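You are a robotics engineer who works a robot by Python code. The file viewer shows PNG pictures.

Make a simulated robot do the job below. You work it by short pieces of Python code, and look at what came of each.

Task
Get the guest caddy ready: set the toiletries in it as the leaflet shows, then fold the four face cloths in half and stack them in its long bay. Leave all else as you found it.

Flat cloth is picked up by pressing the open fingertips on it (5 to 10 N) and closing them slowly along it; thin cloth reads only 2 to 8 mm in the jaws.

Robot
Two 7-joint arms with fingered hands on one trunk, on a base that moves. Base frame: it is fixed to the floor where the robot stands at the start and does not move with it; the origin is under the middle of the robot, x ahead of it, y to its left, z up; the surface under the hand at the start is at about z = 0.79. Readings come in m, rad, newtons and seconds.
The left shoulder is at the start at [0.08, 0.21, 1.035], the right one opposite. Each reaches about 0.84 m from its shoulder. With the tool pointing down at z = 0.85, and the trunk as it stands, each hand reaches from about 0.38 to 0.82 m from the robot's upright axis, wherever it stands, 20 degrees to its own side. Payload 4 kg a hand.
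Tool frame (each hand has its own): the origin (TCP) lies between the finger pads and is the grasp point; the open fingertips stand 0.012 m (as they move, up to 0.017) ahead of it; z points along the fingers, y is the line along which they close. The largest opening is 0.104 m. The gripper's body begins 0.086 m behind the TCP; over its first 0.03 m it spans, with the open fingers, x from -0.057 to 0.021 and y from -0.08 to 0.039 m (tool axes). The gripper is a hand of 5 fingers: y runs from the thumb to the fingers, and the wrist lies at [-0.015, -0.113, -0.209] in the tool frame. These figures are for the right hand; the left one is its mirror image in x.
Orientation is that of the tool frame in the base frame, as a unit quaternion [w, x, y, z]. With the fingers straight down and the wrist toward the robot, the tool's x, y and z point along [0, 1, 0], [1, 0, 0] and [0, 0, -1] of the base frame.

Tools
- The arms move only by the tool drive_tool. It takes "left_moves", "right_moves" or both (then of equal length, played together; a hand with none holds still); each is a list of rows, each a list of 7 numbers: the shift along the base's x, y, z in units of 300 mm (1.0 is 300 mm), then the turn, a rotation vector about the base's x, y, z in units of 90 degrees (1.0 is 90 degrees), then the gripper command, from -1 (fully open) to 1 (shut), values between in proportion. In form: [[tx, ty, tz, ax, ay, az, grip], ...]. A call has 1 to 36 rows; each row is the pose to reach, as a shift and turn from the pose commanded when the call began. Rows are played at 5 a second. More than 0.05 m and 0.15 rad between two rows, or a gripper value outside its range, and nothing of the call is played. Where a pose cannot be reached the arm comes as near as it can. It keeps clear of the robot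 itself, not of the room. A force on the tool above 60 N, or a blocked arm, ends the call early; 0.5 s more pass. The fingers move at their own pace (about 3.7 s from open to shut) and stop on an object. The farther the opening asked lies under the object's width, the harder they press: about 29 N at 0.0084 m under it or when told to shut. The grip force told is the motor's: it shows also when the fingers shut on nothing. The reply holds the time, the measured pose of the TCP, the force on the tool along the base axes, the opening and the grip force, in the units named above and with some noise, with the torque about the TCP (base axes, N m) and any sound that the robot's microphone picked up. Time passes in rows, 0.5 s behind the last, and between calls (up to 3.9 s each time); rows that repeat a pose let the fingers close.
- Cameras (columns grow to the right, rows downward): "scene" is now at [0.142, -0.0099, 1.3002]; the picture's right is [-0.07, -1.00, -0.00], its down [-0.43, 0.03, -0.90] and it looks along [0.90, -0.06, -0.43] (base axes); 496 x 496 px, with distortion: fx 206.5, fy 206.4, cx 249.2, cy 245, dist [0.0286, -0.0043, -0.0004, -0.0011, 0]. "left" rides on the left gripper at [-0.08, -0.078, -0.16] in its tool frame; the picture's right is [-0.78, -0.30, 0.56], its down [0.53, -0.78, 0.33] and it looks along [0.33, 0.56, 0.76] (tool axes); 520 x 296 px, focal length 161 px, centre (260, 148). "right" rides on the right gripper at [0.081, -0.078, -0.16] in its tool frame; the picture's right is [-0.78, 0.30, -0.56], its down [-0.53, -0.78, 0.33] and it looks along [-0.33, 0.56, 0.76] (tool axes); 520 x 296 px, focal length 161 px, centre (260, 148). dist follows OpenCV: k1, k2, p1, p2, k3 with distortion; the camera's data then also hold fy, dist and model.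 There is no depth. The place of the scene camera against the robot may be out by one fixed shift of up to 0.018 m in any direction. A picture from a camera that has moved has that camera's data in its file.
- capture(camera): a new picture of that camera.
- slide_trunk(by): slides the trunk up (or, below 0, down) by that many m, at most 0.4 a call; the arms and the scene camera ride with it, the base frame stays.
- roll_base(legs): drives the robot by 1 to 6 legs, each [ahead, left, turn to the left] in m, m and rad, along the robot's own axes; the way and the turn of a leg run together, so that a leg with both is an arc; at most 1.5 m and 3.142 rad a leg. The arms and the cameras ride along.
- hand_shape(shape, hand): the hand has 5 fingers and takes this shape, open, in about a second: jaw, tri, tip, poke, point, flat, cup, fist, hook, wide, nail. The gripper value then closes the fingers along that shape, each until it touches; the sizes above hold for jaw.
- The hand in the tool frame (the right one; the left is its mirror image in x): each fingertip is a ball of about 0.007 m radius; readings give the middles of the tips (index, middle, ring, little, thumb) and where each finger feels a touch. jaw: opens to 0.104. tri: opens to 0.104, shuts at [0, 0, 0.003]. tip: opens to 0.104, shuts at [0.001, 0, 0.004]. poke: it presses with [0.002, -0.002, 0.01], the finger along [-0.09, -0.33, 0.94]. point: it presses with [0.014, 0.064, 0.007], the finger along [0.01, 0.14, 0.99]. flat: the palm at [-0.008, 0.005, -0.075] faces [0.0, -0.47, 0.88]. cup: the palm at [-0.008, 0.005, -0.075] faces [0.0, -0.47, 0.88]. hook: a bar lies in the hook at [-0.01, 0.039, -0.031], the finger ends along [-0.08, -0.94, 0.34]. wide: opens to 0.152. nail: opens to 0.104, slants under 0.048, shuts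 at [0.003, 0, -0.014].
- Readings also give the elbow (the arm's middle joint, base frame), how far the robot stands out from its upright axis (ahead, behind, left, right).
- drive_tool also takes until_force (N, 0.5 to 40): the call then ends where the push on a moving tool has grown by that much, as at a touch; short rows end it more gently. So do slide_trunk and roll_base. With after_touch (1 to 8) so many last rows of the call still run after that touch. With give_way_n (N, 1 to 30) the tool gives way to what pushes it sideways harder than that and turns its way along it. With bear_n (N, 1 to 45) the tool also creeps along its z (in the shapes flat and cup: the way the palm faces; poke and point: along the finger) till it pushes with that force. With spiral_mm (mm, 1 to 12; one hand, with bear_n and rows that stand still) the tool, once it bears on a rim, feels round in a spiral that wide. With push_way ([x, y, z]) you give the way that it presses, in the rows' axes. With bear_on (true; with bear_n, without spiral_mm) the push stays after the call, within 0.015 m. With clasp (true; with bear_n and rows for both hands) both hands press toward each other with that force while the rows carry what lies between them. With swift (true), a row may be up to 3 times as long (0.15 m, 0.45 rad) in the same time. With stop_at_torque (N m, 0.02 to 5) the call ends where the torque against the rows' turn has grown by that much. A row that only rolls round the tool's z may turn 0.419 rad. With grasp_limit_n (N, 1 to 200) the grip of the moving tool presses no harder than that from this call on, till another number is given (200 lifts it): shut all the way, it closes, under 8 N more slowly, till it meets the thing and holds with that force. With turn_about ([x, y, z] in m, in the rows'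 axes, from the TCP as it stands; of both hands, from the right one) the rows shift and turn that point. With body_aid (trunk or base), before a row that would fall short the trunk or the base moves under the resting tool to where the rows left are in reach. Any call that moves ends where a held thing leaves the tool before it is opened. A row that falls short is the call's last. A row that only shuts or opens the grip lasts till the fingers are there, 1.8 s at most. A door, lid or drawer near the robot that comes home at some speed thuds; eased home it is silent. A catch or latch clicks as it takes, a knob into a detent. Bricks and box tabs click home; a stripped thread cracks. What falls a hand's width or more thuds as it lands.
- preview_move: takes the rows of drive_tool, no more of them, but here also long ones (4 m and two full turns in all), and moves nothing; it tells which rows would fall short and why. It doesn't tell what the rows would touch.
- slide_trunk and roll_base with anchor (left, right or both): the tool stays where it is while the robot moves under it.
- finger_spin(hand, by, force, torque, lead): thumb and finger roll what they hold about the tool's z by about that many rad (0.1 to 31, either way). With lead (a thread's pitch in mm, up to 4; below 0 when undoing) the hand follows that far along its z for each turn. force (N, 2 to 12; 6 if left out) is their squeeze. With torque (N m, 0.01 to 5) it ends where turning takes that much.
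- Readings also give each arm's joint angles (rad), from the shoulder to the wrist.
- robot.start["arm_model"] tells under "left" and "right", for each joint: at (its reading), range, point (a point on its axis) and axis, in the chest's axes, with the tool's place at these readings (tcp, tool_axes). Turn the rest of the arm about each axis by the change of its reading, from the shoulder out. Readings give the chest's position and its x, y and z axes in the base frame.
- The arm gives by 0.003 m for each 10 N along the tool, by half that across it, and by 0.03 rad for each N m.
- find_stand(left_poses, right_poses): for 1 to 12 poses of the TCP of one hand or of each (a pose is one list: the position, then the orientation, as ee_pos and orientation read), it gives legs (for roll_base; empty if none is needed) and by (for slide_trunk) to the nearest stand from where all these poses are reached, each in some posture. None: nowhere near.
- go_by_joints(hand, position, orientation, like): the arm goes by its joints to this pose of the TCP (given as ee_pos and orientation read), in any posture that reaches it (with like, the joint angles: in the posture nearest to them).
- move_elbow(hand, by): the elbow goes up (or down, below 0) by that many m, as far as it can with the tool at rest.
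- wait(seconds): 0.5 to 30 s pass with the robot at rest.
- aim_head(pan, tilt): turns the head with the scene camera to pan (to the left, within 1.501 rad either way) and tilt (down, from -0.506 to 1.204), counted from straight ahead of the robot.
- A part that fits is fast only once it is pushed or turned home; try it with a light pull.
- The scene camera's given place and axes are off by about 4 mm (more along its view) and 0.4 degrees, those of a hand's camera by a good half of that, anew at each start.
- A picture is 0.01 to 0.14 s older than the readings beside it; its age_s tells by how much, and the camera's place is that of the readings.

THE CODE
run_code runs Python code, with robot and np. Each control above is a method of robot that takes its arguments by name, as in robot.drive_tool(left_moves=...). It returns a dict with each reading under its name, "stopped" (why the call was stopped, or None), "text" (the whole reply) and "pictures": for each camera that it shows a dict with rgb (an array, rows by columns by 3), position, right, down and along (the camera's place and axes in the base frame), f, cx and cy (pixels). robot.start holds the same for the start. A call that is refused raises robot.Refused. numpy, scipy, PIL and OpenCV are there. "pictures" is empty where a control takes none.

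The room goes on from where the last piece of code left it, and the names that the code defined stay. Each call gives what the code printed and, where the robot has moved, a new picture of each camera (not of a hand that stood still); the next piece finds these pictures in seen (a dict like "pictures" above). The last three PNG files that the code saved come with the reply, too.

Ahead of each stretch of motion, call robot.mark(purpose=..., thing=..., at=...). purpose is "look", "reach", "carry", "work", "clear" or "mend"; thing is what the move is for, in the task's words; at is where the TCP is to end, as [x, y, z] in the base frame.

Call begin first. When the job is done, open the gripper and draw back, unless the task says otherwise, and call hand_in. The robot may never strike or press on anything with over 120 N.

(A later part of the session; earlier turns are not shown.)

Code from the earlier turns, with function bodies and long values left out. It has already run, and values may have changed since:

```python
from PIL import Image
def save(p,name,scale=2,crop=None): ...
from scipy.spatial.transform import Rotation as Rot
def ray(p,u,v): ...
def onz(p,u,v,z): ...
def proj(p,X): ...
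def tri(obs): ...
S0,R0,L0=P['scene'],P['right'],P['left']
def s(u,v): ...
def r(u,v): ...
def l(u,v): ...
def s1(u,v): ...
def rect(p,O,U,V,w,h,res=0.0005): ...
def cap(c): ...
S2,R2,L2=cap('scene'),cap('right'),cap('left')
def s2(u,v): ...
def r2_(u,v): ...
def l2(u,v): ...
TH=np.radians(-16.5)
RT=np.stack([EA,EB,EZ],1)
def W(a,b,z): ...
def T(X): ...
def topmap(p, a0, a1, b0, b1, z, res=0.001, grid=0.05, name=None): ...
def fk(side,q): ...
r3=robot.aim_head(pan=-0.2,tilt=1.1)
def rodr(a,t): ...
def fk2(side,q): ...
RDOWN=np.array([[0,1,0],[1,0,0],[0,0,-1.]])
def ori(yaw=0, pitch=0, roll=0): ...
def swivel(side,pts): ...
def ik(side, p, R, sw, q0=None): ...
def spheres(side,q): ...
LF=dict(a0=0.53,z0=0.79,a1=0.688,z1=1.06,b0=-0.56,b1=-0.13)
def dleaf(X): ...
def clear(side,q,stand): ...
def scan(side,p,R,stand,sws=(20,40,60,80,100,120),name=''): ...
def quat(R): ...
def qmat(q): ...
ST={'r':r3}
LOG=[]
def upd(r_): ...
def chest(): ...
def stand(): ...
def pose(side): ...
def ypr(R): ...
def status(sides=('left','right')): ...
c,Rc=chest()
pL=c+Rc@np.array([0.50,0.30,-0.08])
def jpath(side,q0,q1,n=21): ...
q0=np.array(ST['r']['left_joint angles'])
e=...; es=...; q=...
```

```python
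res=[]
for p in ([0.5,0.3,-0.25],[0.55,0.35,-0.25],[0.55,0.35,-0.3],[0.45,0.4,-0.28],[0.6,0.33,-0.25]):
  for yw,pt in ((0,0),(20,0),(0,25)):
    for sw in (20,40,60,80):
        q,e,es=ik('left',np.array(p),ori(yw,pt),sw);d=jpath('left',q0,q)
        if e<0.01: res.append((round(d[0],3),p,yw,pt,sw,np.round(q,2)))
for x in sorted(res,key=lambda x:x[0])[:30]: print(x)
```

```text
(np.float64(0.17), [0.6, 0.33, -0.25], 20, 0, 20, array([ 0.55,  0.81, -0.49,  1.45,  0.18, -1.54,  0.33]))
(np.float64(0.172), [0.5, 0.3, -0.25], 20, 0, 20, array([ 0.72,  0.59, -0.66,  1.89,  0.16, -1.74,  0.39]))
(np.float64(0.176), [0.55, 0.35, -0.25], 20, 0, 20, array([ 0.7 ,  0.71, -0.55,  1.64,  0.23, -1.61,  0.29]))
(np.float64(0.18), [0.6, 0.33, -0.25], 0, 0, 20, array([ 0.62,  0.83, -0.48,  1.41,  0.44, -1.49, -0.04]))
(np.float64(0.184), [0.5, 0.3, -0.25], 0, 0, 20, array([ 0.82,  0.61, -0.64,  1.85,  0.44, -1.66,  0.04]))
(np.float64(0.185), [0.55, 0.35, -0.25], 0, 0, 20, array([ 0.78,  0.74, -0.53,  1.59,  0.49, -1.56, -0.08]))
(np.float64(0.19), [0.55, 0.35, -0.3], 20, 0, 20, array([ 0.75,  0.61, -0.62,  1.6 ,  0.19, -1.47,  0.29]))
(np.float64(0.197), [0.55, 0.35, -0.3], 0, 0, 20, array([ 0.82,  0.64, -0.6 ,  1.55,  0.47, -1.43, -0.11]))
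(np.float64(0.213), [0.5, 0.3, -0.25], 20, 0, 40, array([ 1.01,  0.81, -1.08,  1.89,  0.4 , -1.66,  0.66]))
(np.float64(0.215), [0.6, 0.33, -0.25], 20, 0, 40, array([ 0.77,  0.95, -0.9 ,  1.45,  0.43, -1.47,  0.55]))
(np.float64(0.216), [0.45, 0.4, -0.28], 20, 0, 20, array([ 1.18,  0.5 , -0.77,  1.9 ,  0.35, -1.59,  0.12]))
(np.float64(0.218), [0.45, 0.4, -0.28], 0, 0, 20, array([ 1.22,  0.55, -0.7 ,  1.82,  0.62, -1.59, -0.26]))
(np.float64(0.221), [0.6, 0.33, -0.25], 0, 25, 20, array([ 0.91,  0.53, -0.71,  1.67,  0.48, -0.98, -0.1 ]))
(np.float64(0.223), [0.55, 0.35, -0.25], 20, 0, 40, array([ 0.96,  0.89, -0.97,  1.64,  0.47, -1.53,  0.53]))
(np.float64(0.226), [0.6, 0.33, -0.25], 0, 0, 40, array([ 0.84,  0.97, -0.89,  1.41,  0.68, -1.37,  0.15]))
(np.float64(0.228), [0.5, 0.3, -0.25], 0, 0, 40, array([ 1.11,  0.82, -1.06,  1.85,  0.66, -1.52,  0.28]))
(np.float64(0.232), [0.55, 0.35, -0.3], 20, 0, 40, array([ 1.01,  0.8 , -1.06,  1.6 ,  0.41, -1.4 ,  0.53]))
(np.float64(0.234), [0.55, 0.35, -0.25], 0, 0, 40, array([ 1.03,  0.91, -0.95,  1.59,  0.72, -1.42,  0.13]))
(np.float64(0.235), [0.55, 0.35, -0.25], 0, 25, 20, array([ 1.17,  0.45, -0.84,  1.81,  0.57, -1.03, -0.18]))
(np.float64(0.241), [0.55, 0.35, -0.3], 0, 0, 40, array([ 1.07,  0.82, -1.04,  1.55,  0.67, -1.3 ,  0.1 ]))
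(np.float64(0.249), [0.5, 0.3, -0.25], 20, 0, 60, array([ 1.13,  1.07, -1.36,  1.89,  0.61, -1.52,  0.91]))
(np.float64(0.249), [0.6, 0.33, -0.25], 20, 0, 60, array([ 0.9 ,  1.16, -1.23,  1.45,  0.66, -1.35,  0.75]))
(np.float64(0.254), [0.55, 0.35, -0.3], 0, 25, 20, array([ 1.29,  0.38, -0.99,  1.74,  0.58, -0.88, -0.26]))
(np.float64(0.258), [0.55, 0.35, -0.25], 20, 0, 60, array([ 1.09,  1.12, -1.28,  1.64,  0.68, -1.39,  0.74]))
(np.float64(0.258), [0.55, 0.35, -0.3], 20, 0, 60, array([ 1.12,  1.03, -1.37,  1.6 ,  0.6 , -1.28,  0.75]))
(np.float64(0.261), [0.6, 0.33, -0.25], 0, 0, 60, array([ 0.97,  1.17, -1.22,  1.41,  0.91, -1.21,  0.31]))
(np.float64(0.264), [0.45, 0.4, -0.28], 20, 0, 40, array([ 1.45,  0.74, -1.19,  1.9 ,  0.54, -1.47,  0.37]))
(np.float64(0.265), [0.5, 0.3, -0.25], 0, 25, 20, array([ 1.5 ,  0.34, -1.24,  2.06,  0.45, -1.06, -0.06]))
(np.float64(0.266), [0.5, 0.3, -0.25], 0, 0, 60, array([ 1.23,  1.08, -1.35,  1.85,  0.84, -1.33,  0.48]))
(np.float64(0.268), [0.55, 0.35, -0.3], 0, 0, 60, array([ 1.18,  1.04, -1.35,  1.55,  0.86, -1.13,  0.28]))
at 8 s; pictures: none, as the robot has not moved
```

```python
pc=np.array([0.55,0.33,-0.24])
q,e,es=ik('left',pc,ori(0),20)
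c,Rc=chest();pL=c+Rc@pc
fl=lambda v:[float(x) for x in v]
robot.mark(purpose="reach",thing="bottles (left arm ready, elbow clear of the leaflet)",at=fl(pL))
rr=upd(robot.go_by_joints(hand='left',position=fl(pL),orientation=quat(Rc@ori(0)),like=fl(q)))
status()
q2,_,_=ik('left',pc,ori(0),100,q)
dz=fk2('left',q2)[2][3][2]-fk2('left',np.array(rr['left_joint angles']))[2][3][2];print(dz)
rr=upd(robot.move_elbow(hand='left',by=float(dz)))
print(rr['text']);status()
```

```text
t 11.9 stand [ 0.003  0.     1.386 16.5  ] stopped None
  left [0.4376 0.4715 1.1433] ypr [16.7 -0.3  0. ] w 0.1037 ff 0.1 F [ 0.4 -0.8 -0.5] sw 22 clr 0.607 cam q [ 0.77  0.76 -0.59  1.63  0.5  -1.59  0.  ]
  right [ 0.558  -0.1973  1.3536] ypr [16.6 -0.1  0.1] w 0.1037 ff 0.0 F [-0.4 -1.7 -1.3] sw 61 clr 0.329 palm q [ 1.21  1.57 -0.87  1.7   1.37 -1.68  0.4 ]
0.2537301305670068
clock: 14.1
left_ee_pos: [0.554, 0.328, 1.1434]
left_orientation: [-0.004, 0.706, 0.708, -0.001]
left_contact_force: [-0.9, -0.8, -1.9]
left_ft_torque: [0.03, -0.31, 0.11]
left_width: 0.1037
left_finger_force: 0.0
left_shape: jaw
left_fingertips: [[-0.0059, 0.0577, 0.0035], [0.0108, 0.0591, 0.0041], [0.0276, 0.0606, -0.0003], [0.0431, 0.0569, -0.0184], [0.0001, -0.0585, 0.0021]]
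left_joint angles: [1.155, 1.628, -1.737, 1.625, 1.253, -0.848, 0.627]
left_elbow: [0.183, 0.492, 1.406]
right_ee_pos: [0.479, -0.3476, 1.3538]
right_orientation: [-0.001, 0.707, 0.708, 0.0]
right_contact_force: [0.1, -0.6, -1.6]
right_ft_torque: [0.26, -0.22, 0.01]
right_width: 0.1037
right_finger_force: 0.0
right_shape: jaw
right_fingertips: [[0.0059, 0.0584, 0.0031], [-0.0111, 0.0595, 0.0038], [-0.028, 0.0593, 0.0003], [-0.0428, 0.0575, -0.0188], [-0.0003, -0.059, 0.0019]]
right_joint angles: [1.21, 1.576, -0.869, 1.693, 1.374, -1.681, 0.398]
right_elbow: [0.172, -0.496, 1.374]
trunk travel left (down, up): [-0.76, 0.08]
robot x, y, heading: [-0.0019, 0.0011, -0.003]
stands out: [0.63, 0.27, 0.56, 0.56]
chest position: [0.0033, -0.0004, 1.3852]
chest axes: [[1.0, 0.0001, -0.0024], [-0.0001, 1.0, 0.0003], [0.0024, -0.0003, 1.0]]
head pan, tilt: [-0.201, 1.098]
t 14.1 stand [ 0.003  0.001  1.385 16.506] stopped None
  left [0.438  0.4718 1.1434] ypr [16.7 -0.4  0.2] w 0.1037 ff 0.0 F [-0.6 -1.  -1.9] sw 99 clr 0.606 cam q [ 1.16  1.63 -1.74  1.62  1.25 -0.85  0.63]
  right [ 0.558  -0.1972  1.3538] ypr [16.6 -0.1  0.1] w 0.1037 ff 0.0 F [ 0.3 -0.5 -1.6] sw 61 clr 0.329 palm q [ 1.21  1.58 -0.87  1.69  1.37 -1.68  0.4 ]
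at 14 s; pictures: scene, left
```

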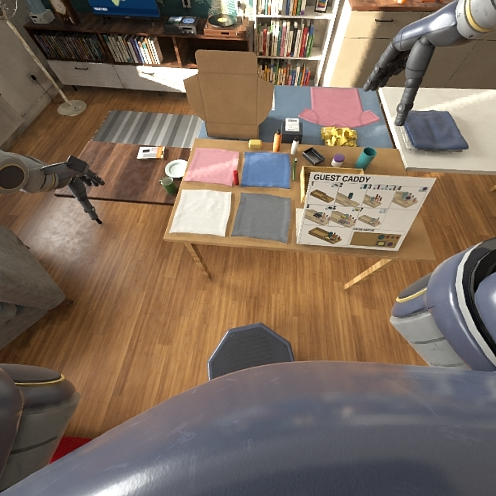

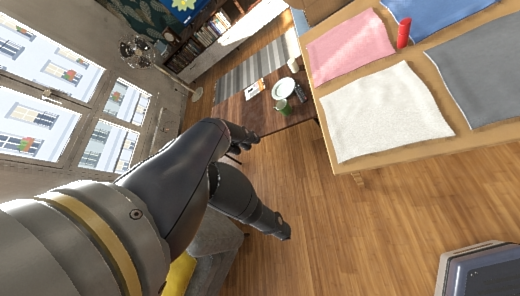

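```python
def base():
    x,y,h=ST['r']['robot x, y, heading'];return T([x,y,0])[:2],h-TH
def legto(a,b):
    p,h=base();d=np.array([a,b])-p;c_,s_=np.cos(h),np.sin(h)
    return [float(c_*d[0]+s_*d[1]),float(-s_*d[0]+c_*d[1]),0.0]
p,h=base();print(p,h)
robot.mark(purpose="reach",thing="tumbler and guest caddy",at=fl(W(0.385+0.48,-0.38-0.348,1.354)))
rr=upd(robot.roll_base(legs=[[0,0,float(-h)],[float(0.385-p[0]),float(-0.38-p[1]),0]]))
print(rr['text']);status();print(base())
S4,R4,L4=cap('scene'),cap('right'),cap('left')
save(S4,'a.png',3);save(R4,'b.png',3);save(L4,'c.png',3)
```

```text
[-0.0021  0.0005] 0.2849793265790644
clock: 18.0
left_ee_pos: [0.8846, -0.317, 1.1431]
left_orientation: [-0.004, 0.802, 0.598, 0.0]
left_contact_force: [-1.0, 0.8, 0.1]
left_ft_torque: [-0.17, -0.13, 0.09]
left_width: 0.1037
left_finger_force: 0.1
left_shape: jaw
left_fingertips: [[-0.0059, 0.0577, 0.0035], [0.0108, 0.0591, 0.0041], [0.0276, 0.0606, -0.0003], [0.0431, 0.0569, -0.0184], [0.0001, -0.0585, 0.0021]]
left_joint angles: [1.161, 1.627, -1.735, 1.632, 1.25, -0.848, 0.627]
left_elbow: [0.574, -0.05, 1.405]
right_ee_pos: [0.6197, -0.9432, 1.3524]
right_orientation: [-0.003, 0.802, 0.598, 0.001]
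right_contact_force: [1.9, -1.0, -1.5]
right_ft_torque: [0.15, 0.11, 0.07]
right_width: 0.1037
right_finger_force: 0.1
right_shape: jaw
right_fingertips: [[0.0059, 0.0584, 0.0031], [-0.0111, 0.0595, 0.0038], [-0.028, 0.0593, 0.0003], [-0.0428, 0.0575, -0.0188], [-0.0003, -0.059, 0.0019]]
right_joint angles: [1.213, 1.576, -0.866, 1.7, 1.377, -1.684, 0.401]
right_elbow: [0.281, -0.995, 1.374]
trunk travel left (down, up): [-0.76, 0.08]
robot x, y, heading: [0.2588, -0.4713, -0.292]
stands out: [0.63, 0.27, 0.55, 0.57]
chest position: [0.2648, -0.4754, 1.3852]
chest axes: [[0.9582, -0.2859, -0.0048], [0.2859, 0.9582, 0.0027], [0.0038, -0.004, 1.0]]
head pan, tilt: [-0.201, 1.098]
t 18.0 stand [ 0.389 -0.381  1.385 -0.114] stopped None
  left [ 0.9382 -0.0527  1.1431] ypr [-0.1 -0.4  0.3] w 0.1037 ff 0.1 F [-1.2  0.5  0.1] sw 99 clr 0.213 thumb q [ 1.16  1.63 -1.74  1.63  1.25 -0.85  0.63]
  right [ 0.8621 -0.7284  1.3524] ypr [-0.1 -0.2  0.3] w 0.1037 ff 0.1 F [ 2.1 -0.4 -1.5] sw 61 clr 0.337 upper q [ 1.21  1.58 -0.87  1.7   1.38 -1.68  0.4 ]
(array([ 0.382 , -0.3784]), np.float64(-0.004020673420935594))
at 18 s; pictures: scene, right, left, a.png, b.png, c.png
```

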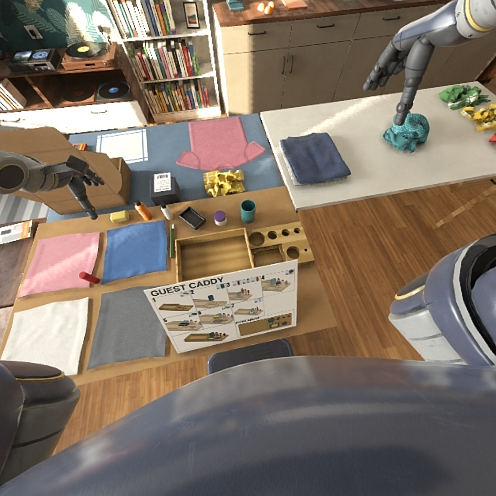

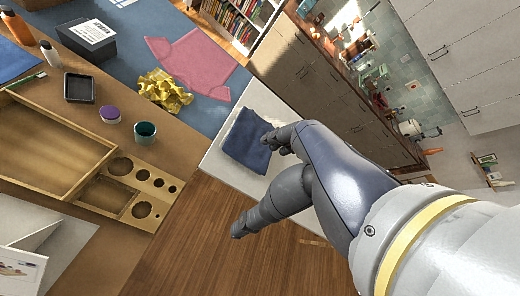

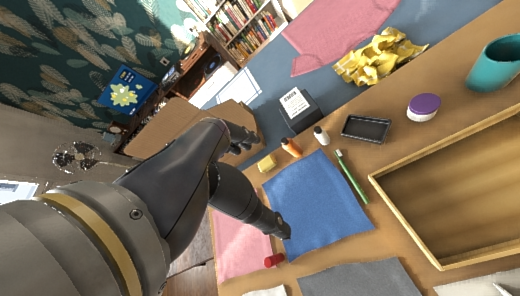

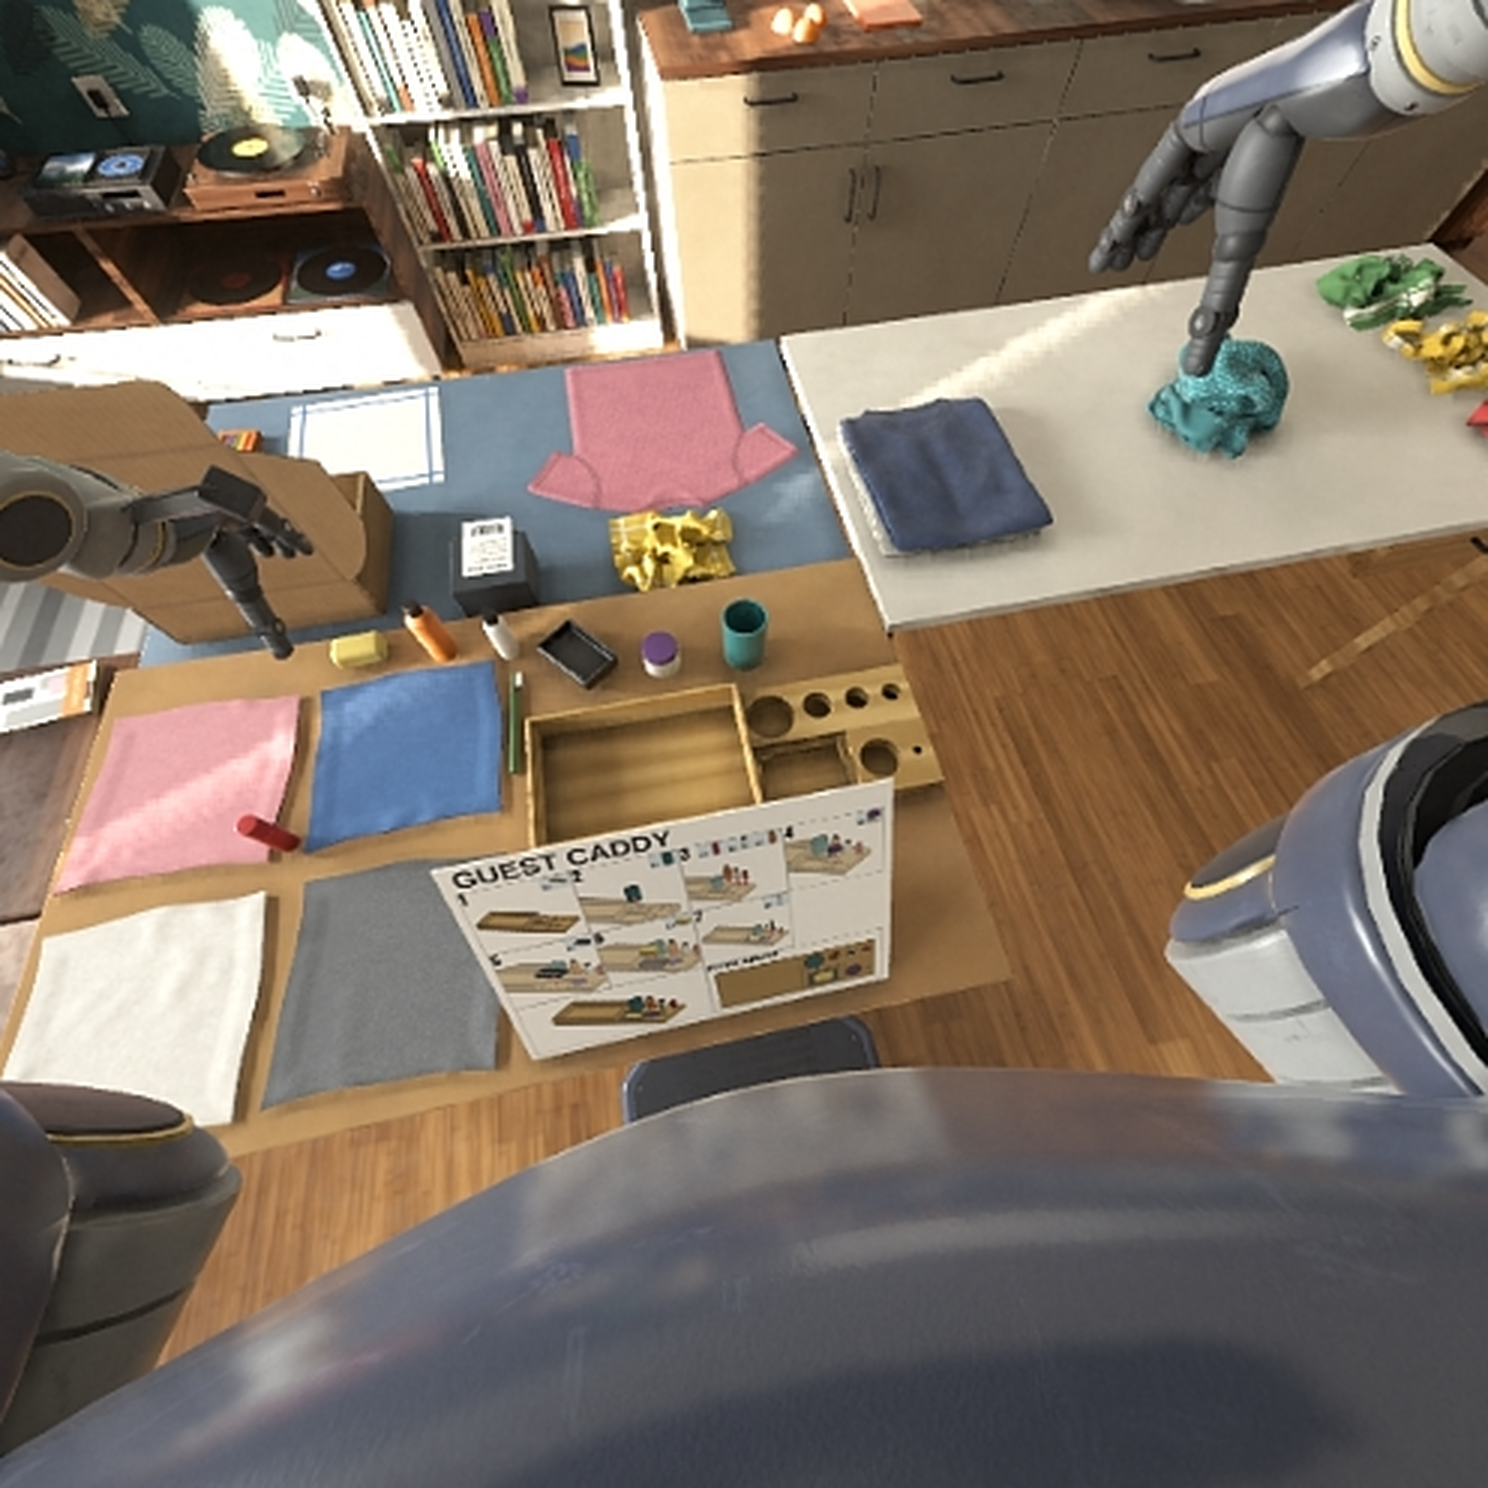

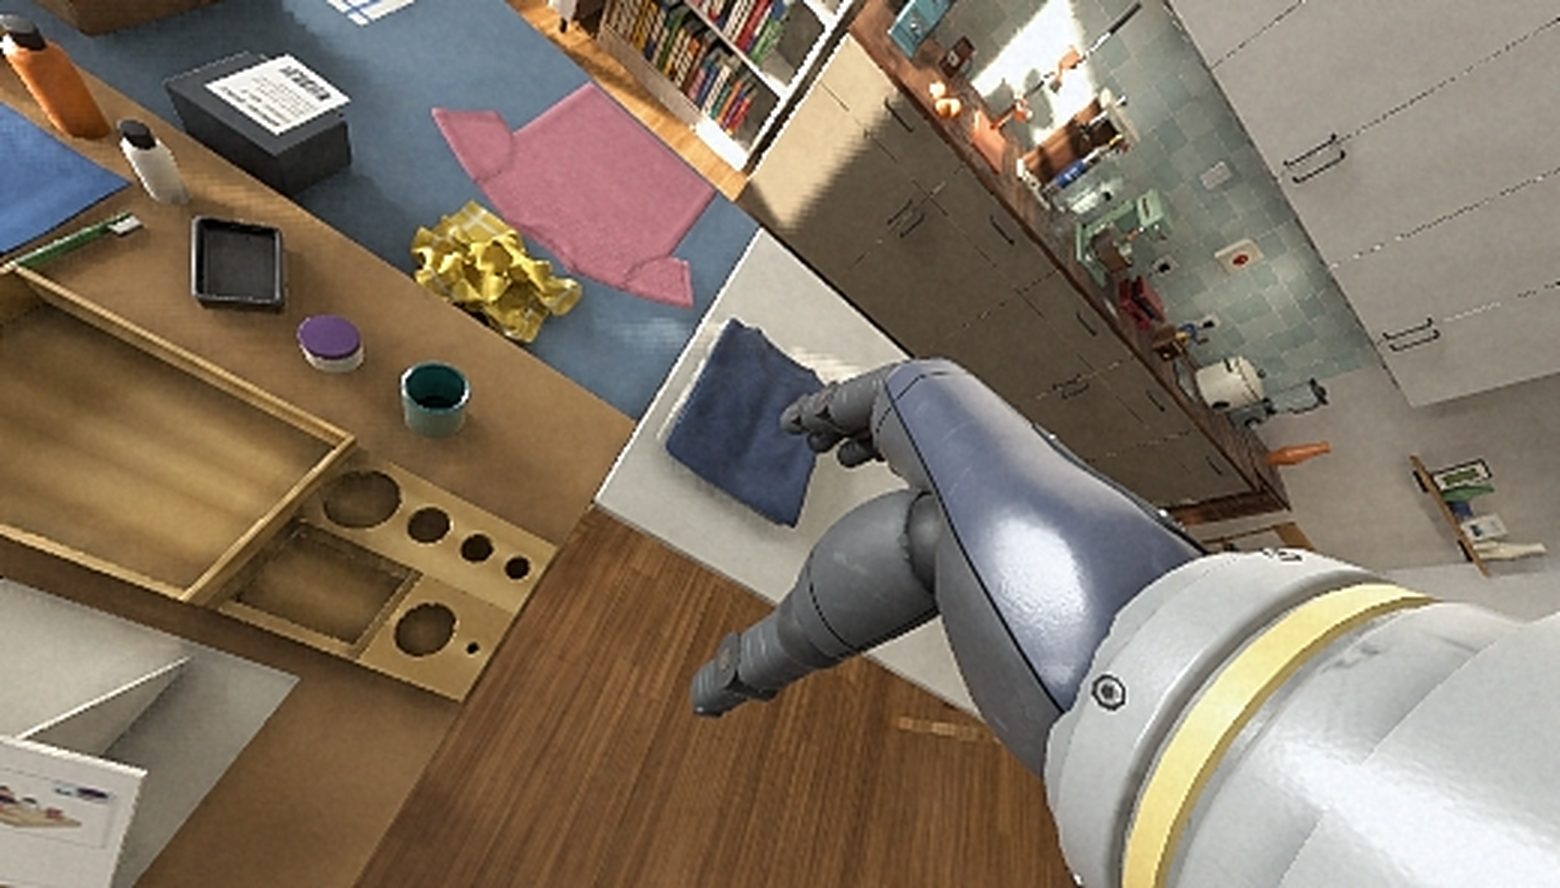

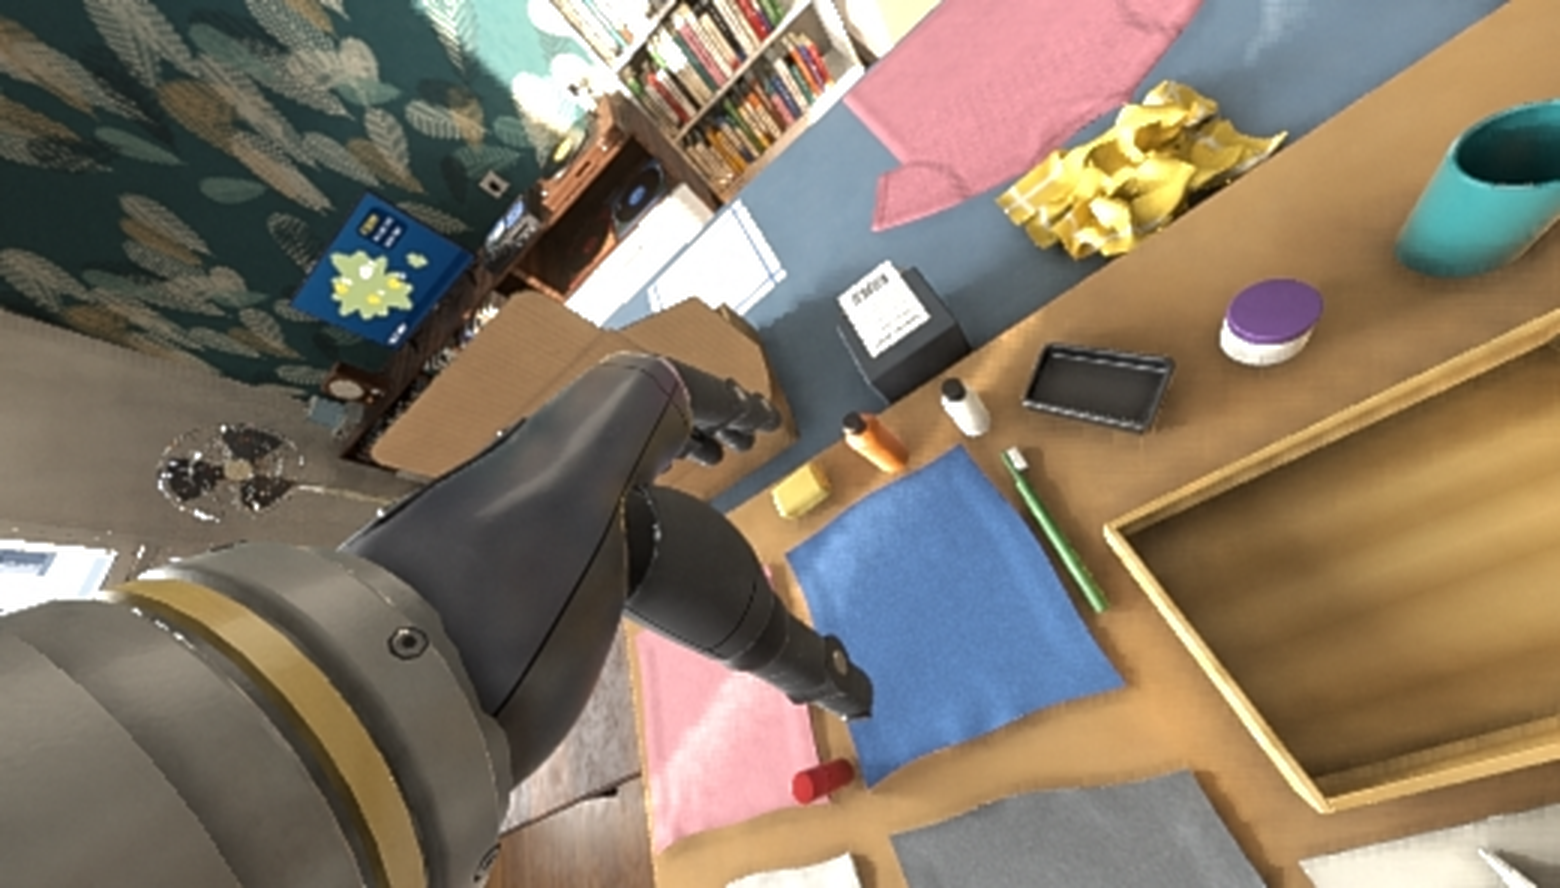

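```python
def o3(p,u,v): return (p,u/3-.5,v/3-.5)
def tt(name,obs):
    X,e=tri([o3(*o) for o in obs]);print('%-14s'%name,T(X),np.round(np.array(e)*1000,1));return T(X)
tt('bay FL top',[(R4,8,262),(L4,1104,526),(S4,525,718)])
tt('bay FL top',[(R4,8,262),(L4,1104,526)])
tt('bay FL top',[(L4,1104,526),(L2,1223,162),(R2,716,415)])
tt('bay NL top',[(L4,1323,812),(L2,1305,258)])
tt('bay FR top',[(R4,356,438),(S4,737,685)])
tt('cad FR top',[(R4,557,548),(S4,898,665)])
tt('cad NR top',[(R4,462,702),(S4,944,783)])
tt('jar top',[(R4,330,336),(L4,1274,308)])
tt('jar top',[(R4,330,336),(L4,1274,308),(S4,660,647)])
tt('tumb top',[(R4,436,385),(L4,1522,145)])
tt('white top',[(R4,133,129),(L4,953,388)])
tt('orange top',[(R4,20,25),(L4,854,423)])
tt('brush head',[(R4,124,224),(L4,1017,458)])
tt('dish c',[(R4,191,305),(L4,1143,433)]);tt('dish c',[(R4,196,215),(L4,1023,403)]);tt('dish c',[(R4,283,228),(L4,1047,343)]);tt('dish c',[(R4,285,311),(L4,1175,357)])
tt('blueFR',[(R4,131,184),(L4,961,444)])
tt('lfTR',[(R4,147,771),(S4,893,778)]);tt('lfTR',[(R4,147,771),(R2,893,727)])
tt('lfTL',[(S4,431,869),(R2,639,463),(L2,1372,189)])
tt('red top',[(L4,804,788),(R0,592,36),(L0,903,115)])
topmap(R4,0.65,1.2,-0.75,-0.1,0.82,res=0.0006,name='a.png');topmap(L4,0.65,1.2,-0.55,0.25,0.79,res=0.0006,name='b.png');topmap(S4,0.65,1.2,-0.75,-0.1,0.82,res=0.0006,name='c.png')
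```

```text
bay FL top     [ 0.9443 -0.1719  0.8536] [4.8 3.6 7.8]
bay FL top     [ 0.9445 -0.1681  0.8563] [0.7 0.7]
bay FL top     [ 0.9458 -0.1661  0.8462] [2.7 0.8 2. ]
bay NL top     [ 0.7582 -0.1688  0.8581] [1. 1.]
bay FR top     [ 0.9386 -0.4642  0.8589] [7. 7.]
cad FR top     [ 0.938  -0.7038  0.8311] [4.2 4.2]
cad NR top     [ 0.7511 -0.7061  0.8264] [6.1 6.1]
jar top        [ 1.0363 -0.3606  0.8386] [0.8 0.8]
jar top        [ 1.0363 -0.3651  0.8353] [5.7 2.9 8. ]
tumb top       [ 1.0314 -0.4847  0.8828] [0. 0.]
white top      [ 1.1046 -0.1349  0.8872] [1.8 1.8]
orange top     [ 1.123  -0.0404  0.9066] [3.6 3.6]
brush head     [ 1.0447 -0.1468  0.8067] [1.1 1.1]
dish c         [ 1.0052 -0.2422  0.8072] [2. 2.]
dish c         [ 1.0873 -0.1805  0.8203] [2.9 2.9]
dish c         [ 1.1317 -0.2325  0.8164] [2.9 2.9]
dish c         [ 1.0492 -0.3001  0.8112] [2. 2.]
blueFR         [ 1.0919 -0.1094  0.7978] [1.1 1.1]
lfTR           [ 0.6861 -0.5656  1.061 ] [5.5 5.5]
lfTR           [ 0.6858 -0.5593  1.0467] [1.1 1.1]
lfTL           [ 0.6898 -0.1448  1.0419] [3.2 4.6 2.7]
red top        [0.854  0.1576 0.8687] [2.1 2.2 1.2]
at 18 s; pictures: a.png, b.png, c.png
```

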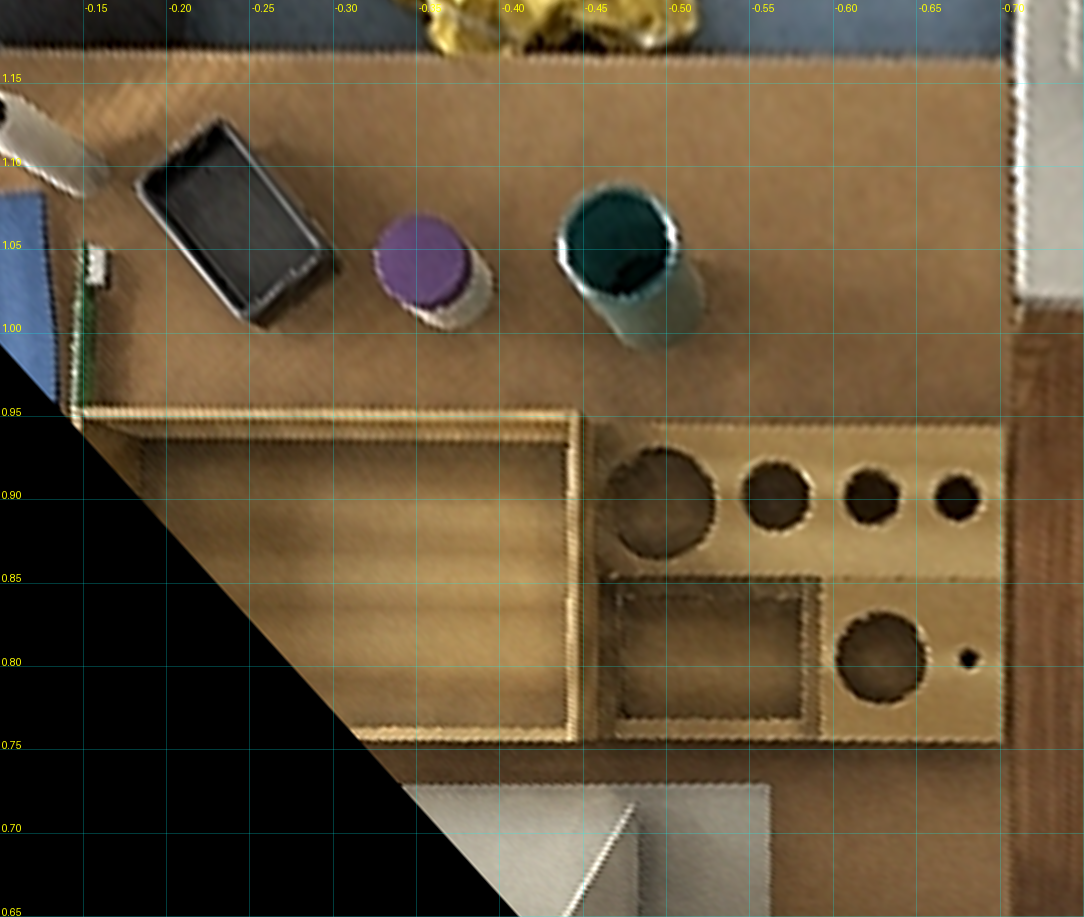

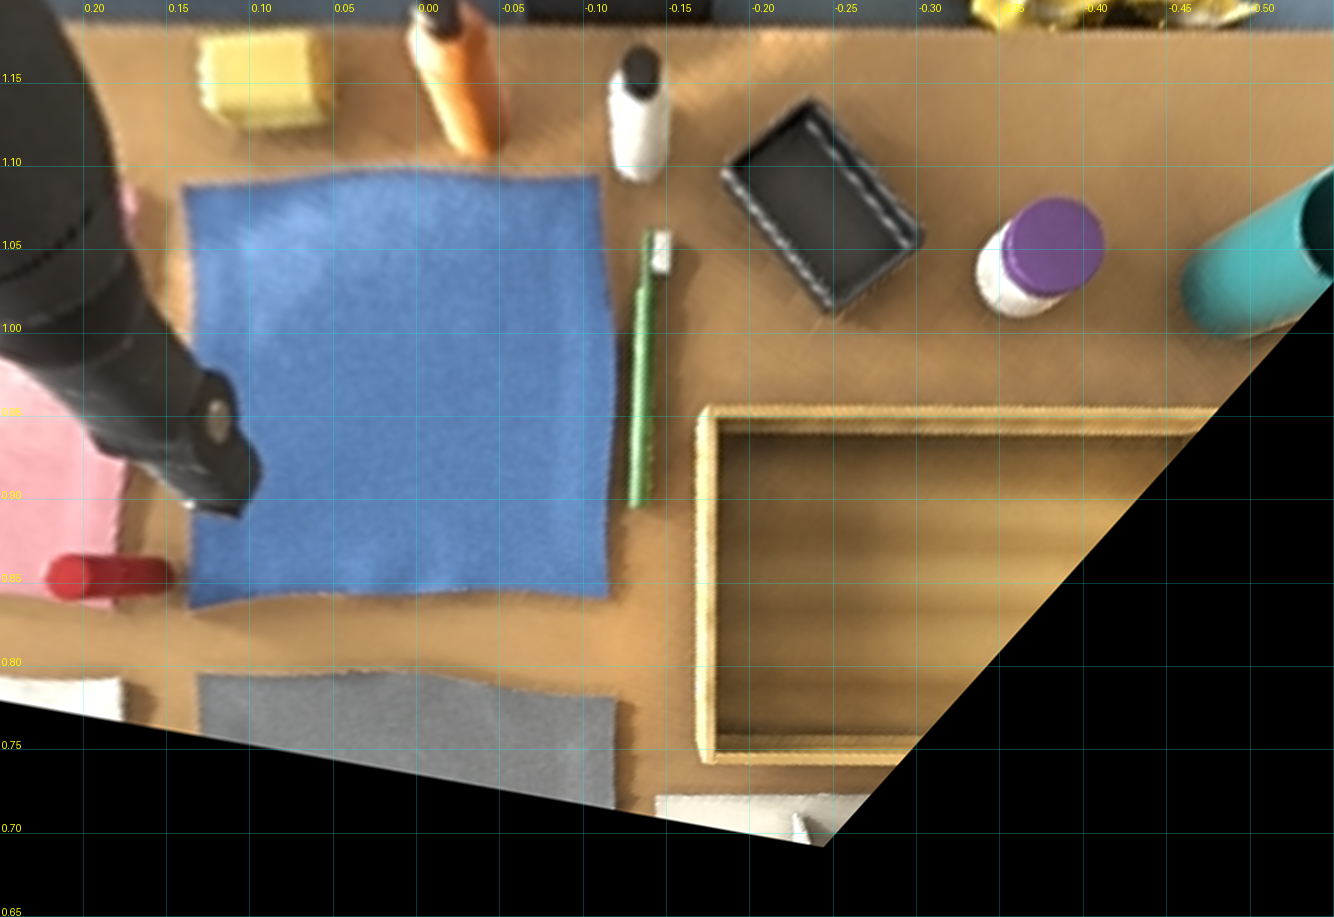

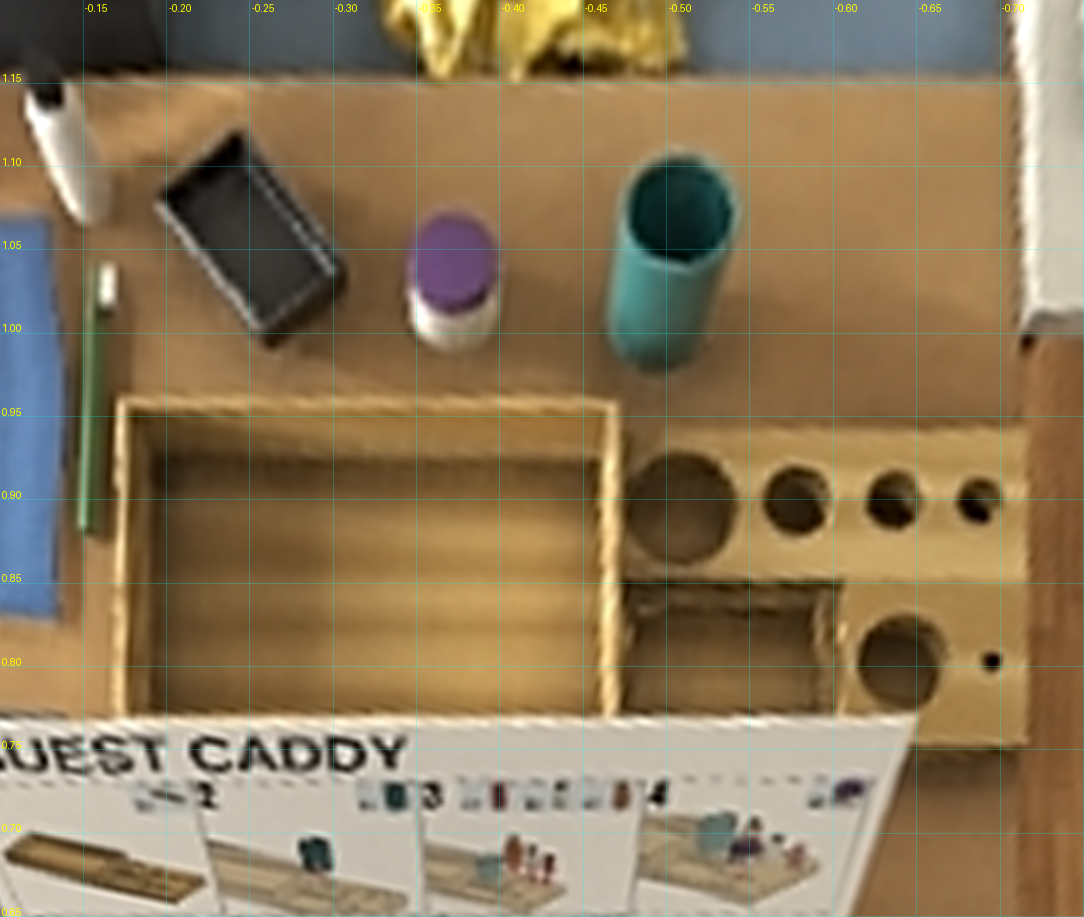

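```python
from scipy.spatial.transform import Slerp
LF.update(dict(a0=0.53,z0=0.79,a1=0.688,z1=1.055,b0=-0.562,b1=-0.138))
GRIP={'left':-1.0,'right':-1.0}
def gv(width): return float(np.clip(1-2*width/0.104,-1,1))
def densify(p0,R0_,g0,wps,blend=0.03):
    # wps: list of (p,R,g); returns dense samples with rounded corners
    P_=[np.array(p0,float)];Rs=[R0_];G=[g0]
    for p,R,g in wps:
        P_.append(np.array(p,float) if p is not None else P_[-1]);Rs.append(R if R is not None else Rs[-1]);G.append(G[-1] if g is None else g)
    X=[]
    ref=Rot.from_matrix(R0_)
    for i in range(len(P_)-1):
        ang=(Rot.from_matrix(Rs[i+1])*Rot.from_matrix(Rs[i]).inv()).magnitude()
        L_=max(np.linalg.norm(P_[i+1]-P_[i]),ang/3.0,0.002);n=int(np.ceil(L_/0.001))
        t=np.arange(n)/n;sl=Slerp([0,1],Rot.from_matrix([Rs[i],Rs[i+1]]))
        X.append(np.c_[P_[i]+t[:,None]*(P_[i+1]-P_[i]),(sl(t)*ref.inv()).as_rotvec(),G[i]+t*(G[i+1]-G[i])])
    X.append(np.r_[P_[-1],(Rot.from_matrix(Rs[-1])*ref.inv()).as_rotvec(),G[-1]][None]);X=np.vstack(X)
    k=int(blend/0.001)
    if k>0 and len(wps)>1:
        C=np.vstack([np.zeros((1,7)),np.cumsum(X,0)]);N=len(X);i=np.arange(N);h=np.minimum(k,np.minimum(i,N-1-i))
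        X=(C[i+h+1]-C[i-h])/(2*h+1)[:,None]
    return X
def profile(Lm,step,n=None):
    n=n or max(1,int(np.ceil(Lm/step+(1.5 if Lm>step*0.7 else 0))))
    v=np.minimum(1,np.minimum(np.arange(n)+1,n-np.arange(n))/2.5) if n>2 else np.ones(n)
    return np.cumsum(v)/v.sum()
def mkrows(side,wps,step=0.04,blend=0.03,n=None,start=None):
    p0,R0_=start or pose(side);X=densify(p0,R0_,GRIP[side],wps,blend)
    u=profile((len(X)-1)*0.001,step,n)*(len(X)-1)
    Y=np.stack([np.interp(u,np.arange(len(X)),X[:,j]) for j in range(7)],1)
    rows=[fl(np.r_[RT@(y[:3]-p0)/0.3,RT@y[3:6]/(np.pi/2),np.clip(y[6],-1,1)]) for y in Y]
    return rows,[(y[:3],Rot.from_rotvec(y[3:6]).as_matrix()@R0_) for y in Y]
def simclear(side,poses,sw=None,st=None,verbose=True):
    st=st or stand();Rz=Rot.from_euler('z',st[3],degrees=True).as_matrix()
    q=np.array(ST['r'][side+'_joint angles']);sw=swivel(side,fk2(side,q)[2]) if sw is None else sw;out=[]
    for p,R in poses:
        q,e,es=ik(side,Rz.T@(p-np.array(st[:3])),Rz.T@R,sw,q);c,tag=clear(side,q,st);out.append((c,tag,e,q))
    w=min(out,key=lambda x:x[0])
    if verbose: print('  sim',side,'sw %.0f min clr %.3f %s, end clr %.3f, max ik err %.3f'%(sw,w[0],w[1],out[-1][0],max(o[2] for o in out)),'q end',np.round(q,2))
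    return w[0]
def go(side,wps,step=0.04,blend=0.03,hold=0,dry=False,minclr=0.015,n=None,**kw):
    rows,poses=mkrows(side,wps,step,blend,n);rows+=[rows[-1]]*hold
    c=simclear(side,poses)
    pv=robot.preview_move(**{side+'_moves':rows})
    bad='would fall short' in pv['text']
    if bad or dry: print('  preview:',len(rows),'rows',pv['text'][:400])
    if dry or bad or c<minclr:
        print('  NOT MOVED');return None
    rr=upd(robot.drive_tool(**{side+'_moves':rows},**kw));GRIP[side]=rows[-1][6]
    status((side,));return rr
def mark(purpose,thing,p): robot.mark(purpose=purpose,thing=thing,at=fl(W(*p)))
mark('reach','tumbler',(1.03,-0.487,0.868))
upd(robot.slide_trunk(by=-0.14))
rr=upd(robot.hand_shape(shape='tri',hand='right'));print(rr['right_fingertips'],rr['right_width'])
status()
rr=go('right',[((1.028,-0.487,0.965),ori(35),-1)])
```

```text
[[0.008, 0.0572, 0.0032], [-0.009, 0.0592, 0.0038], [-0.0253, -0.0077, -0.0508], [-0.0364, -0.0088, -0.0551], [-0.0003, -0.059, 0.0019]] 0.1022
t 21.2 stand [ 0.385 -0.376  1.245 -0.106] stopped None
  left [ 0.9363 -0.05    1.0031] ypr [-0.1 -0.3  0.1] w 0.1037 ff 0.0 F [-0.7 -0.5 -1. ] sw 98 clr 0.167 wrist q [ 1.16  1.62 -1.73  1.62  1.25 -0.85  0.63]
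  right [ 0.8601 -0.7245  1.2135] ypr [-0.1 -0.1  0.1] w 0.1022 ff 0.1 F [ 0.7 -0.9 -0.1] sw 61 clr 0.237 upper q [ 1.21  1.57 -0.87  1.7   1.37 -1.68  0.4 ]
  sim right sw 61 min clr 0.104 elbow, end clr 0.104, max ik err 0.000 q end [ 0.48  1.18 -1.2   1.12  1.11 -1.06 -0.09]
t 24.7 stand [ 0.386 -0.376  1.245 -0.106] stopped None
  right [ 1.0276 -0.4883  0.9664] ypr [34.9  0.   0.2] w 0.1022 ff 0.2 F [ 0.1 -1.  -1.5] sw 64 clr 0.114 elbow q [ 0.5   1.21 -1.25  1.14  1.15 -1.04 -0.07]
at 25 s; pictures: scene, right, left
```

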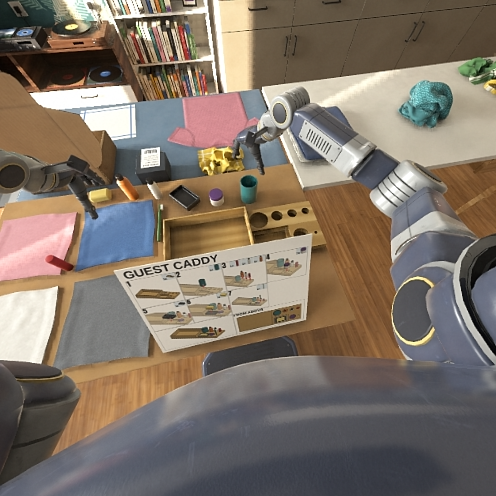

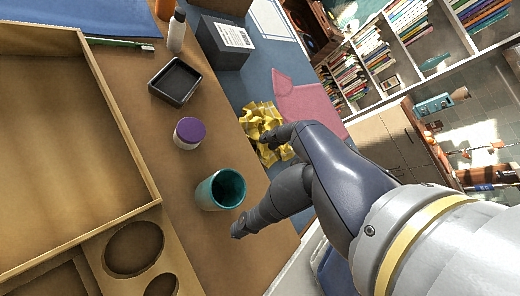

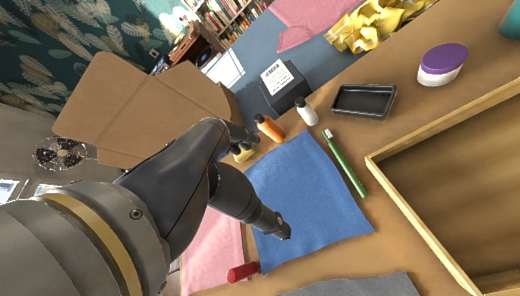

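```python
def capn(c,n=4):
    ps=[cap(c) for _ in range(n)];p=dict(ps[-1])
    p['rgb']=np.mean([x['rgb'].astype(float) for x in ps],0).round().astype(np.uint8)
    for k in ('position','right','down','along'): p[k]=np.mean([x[k] for x in ps],0)
    p['cam']=c;p['state']=ST['r']
    return p
S5,R5,L5=capn('scene'),capn('right'),capn('left')
save(R5,'a.png',4,(0,0,330,296));save(L5,'b.png',4,(190,0,520,296))
U=np.array([0,-1,0.]);Vt=np.array([0.53-0.688,0,0.79-1.055]);Vt/=np.linalg.norm(Vt)
Image.fromarray(rect(S5,W(0.688,-0.14,1.055),RT@U,RT@Vt,0.45,0.32,0.00035)).save('c.png')
```

```text
at 25 s; pictures: a.png, b.png, c.png
```

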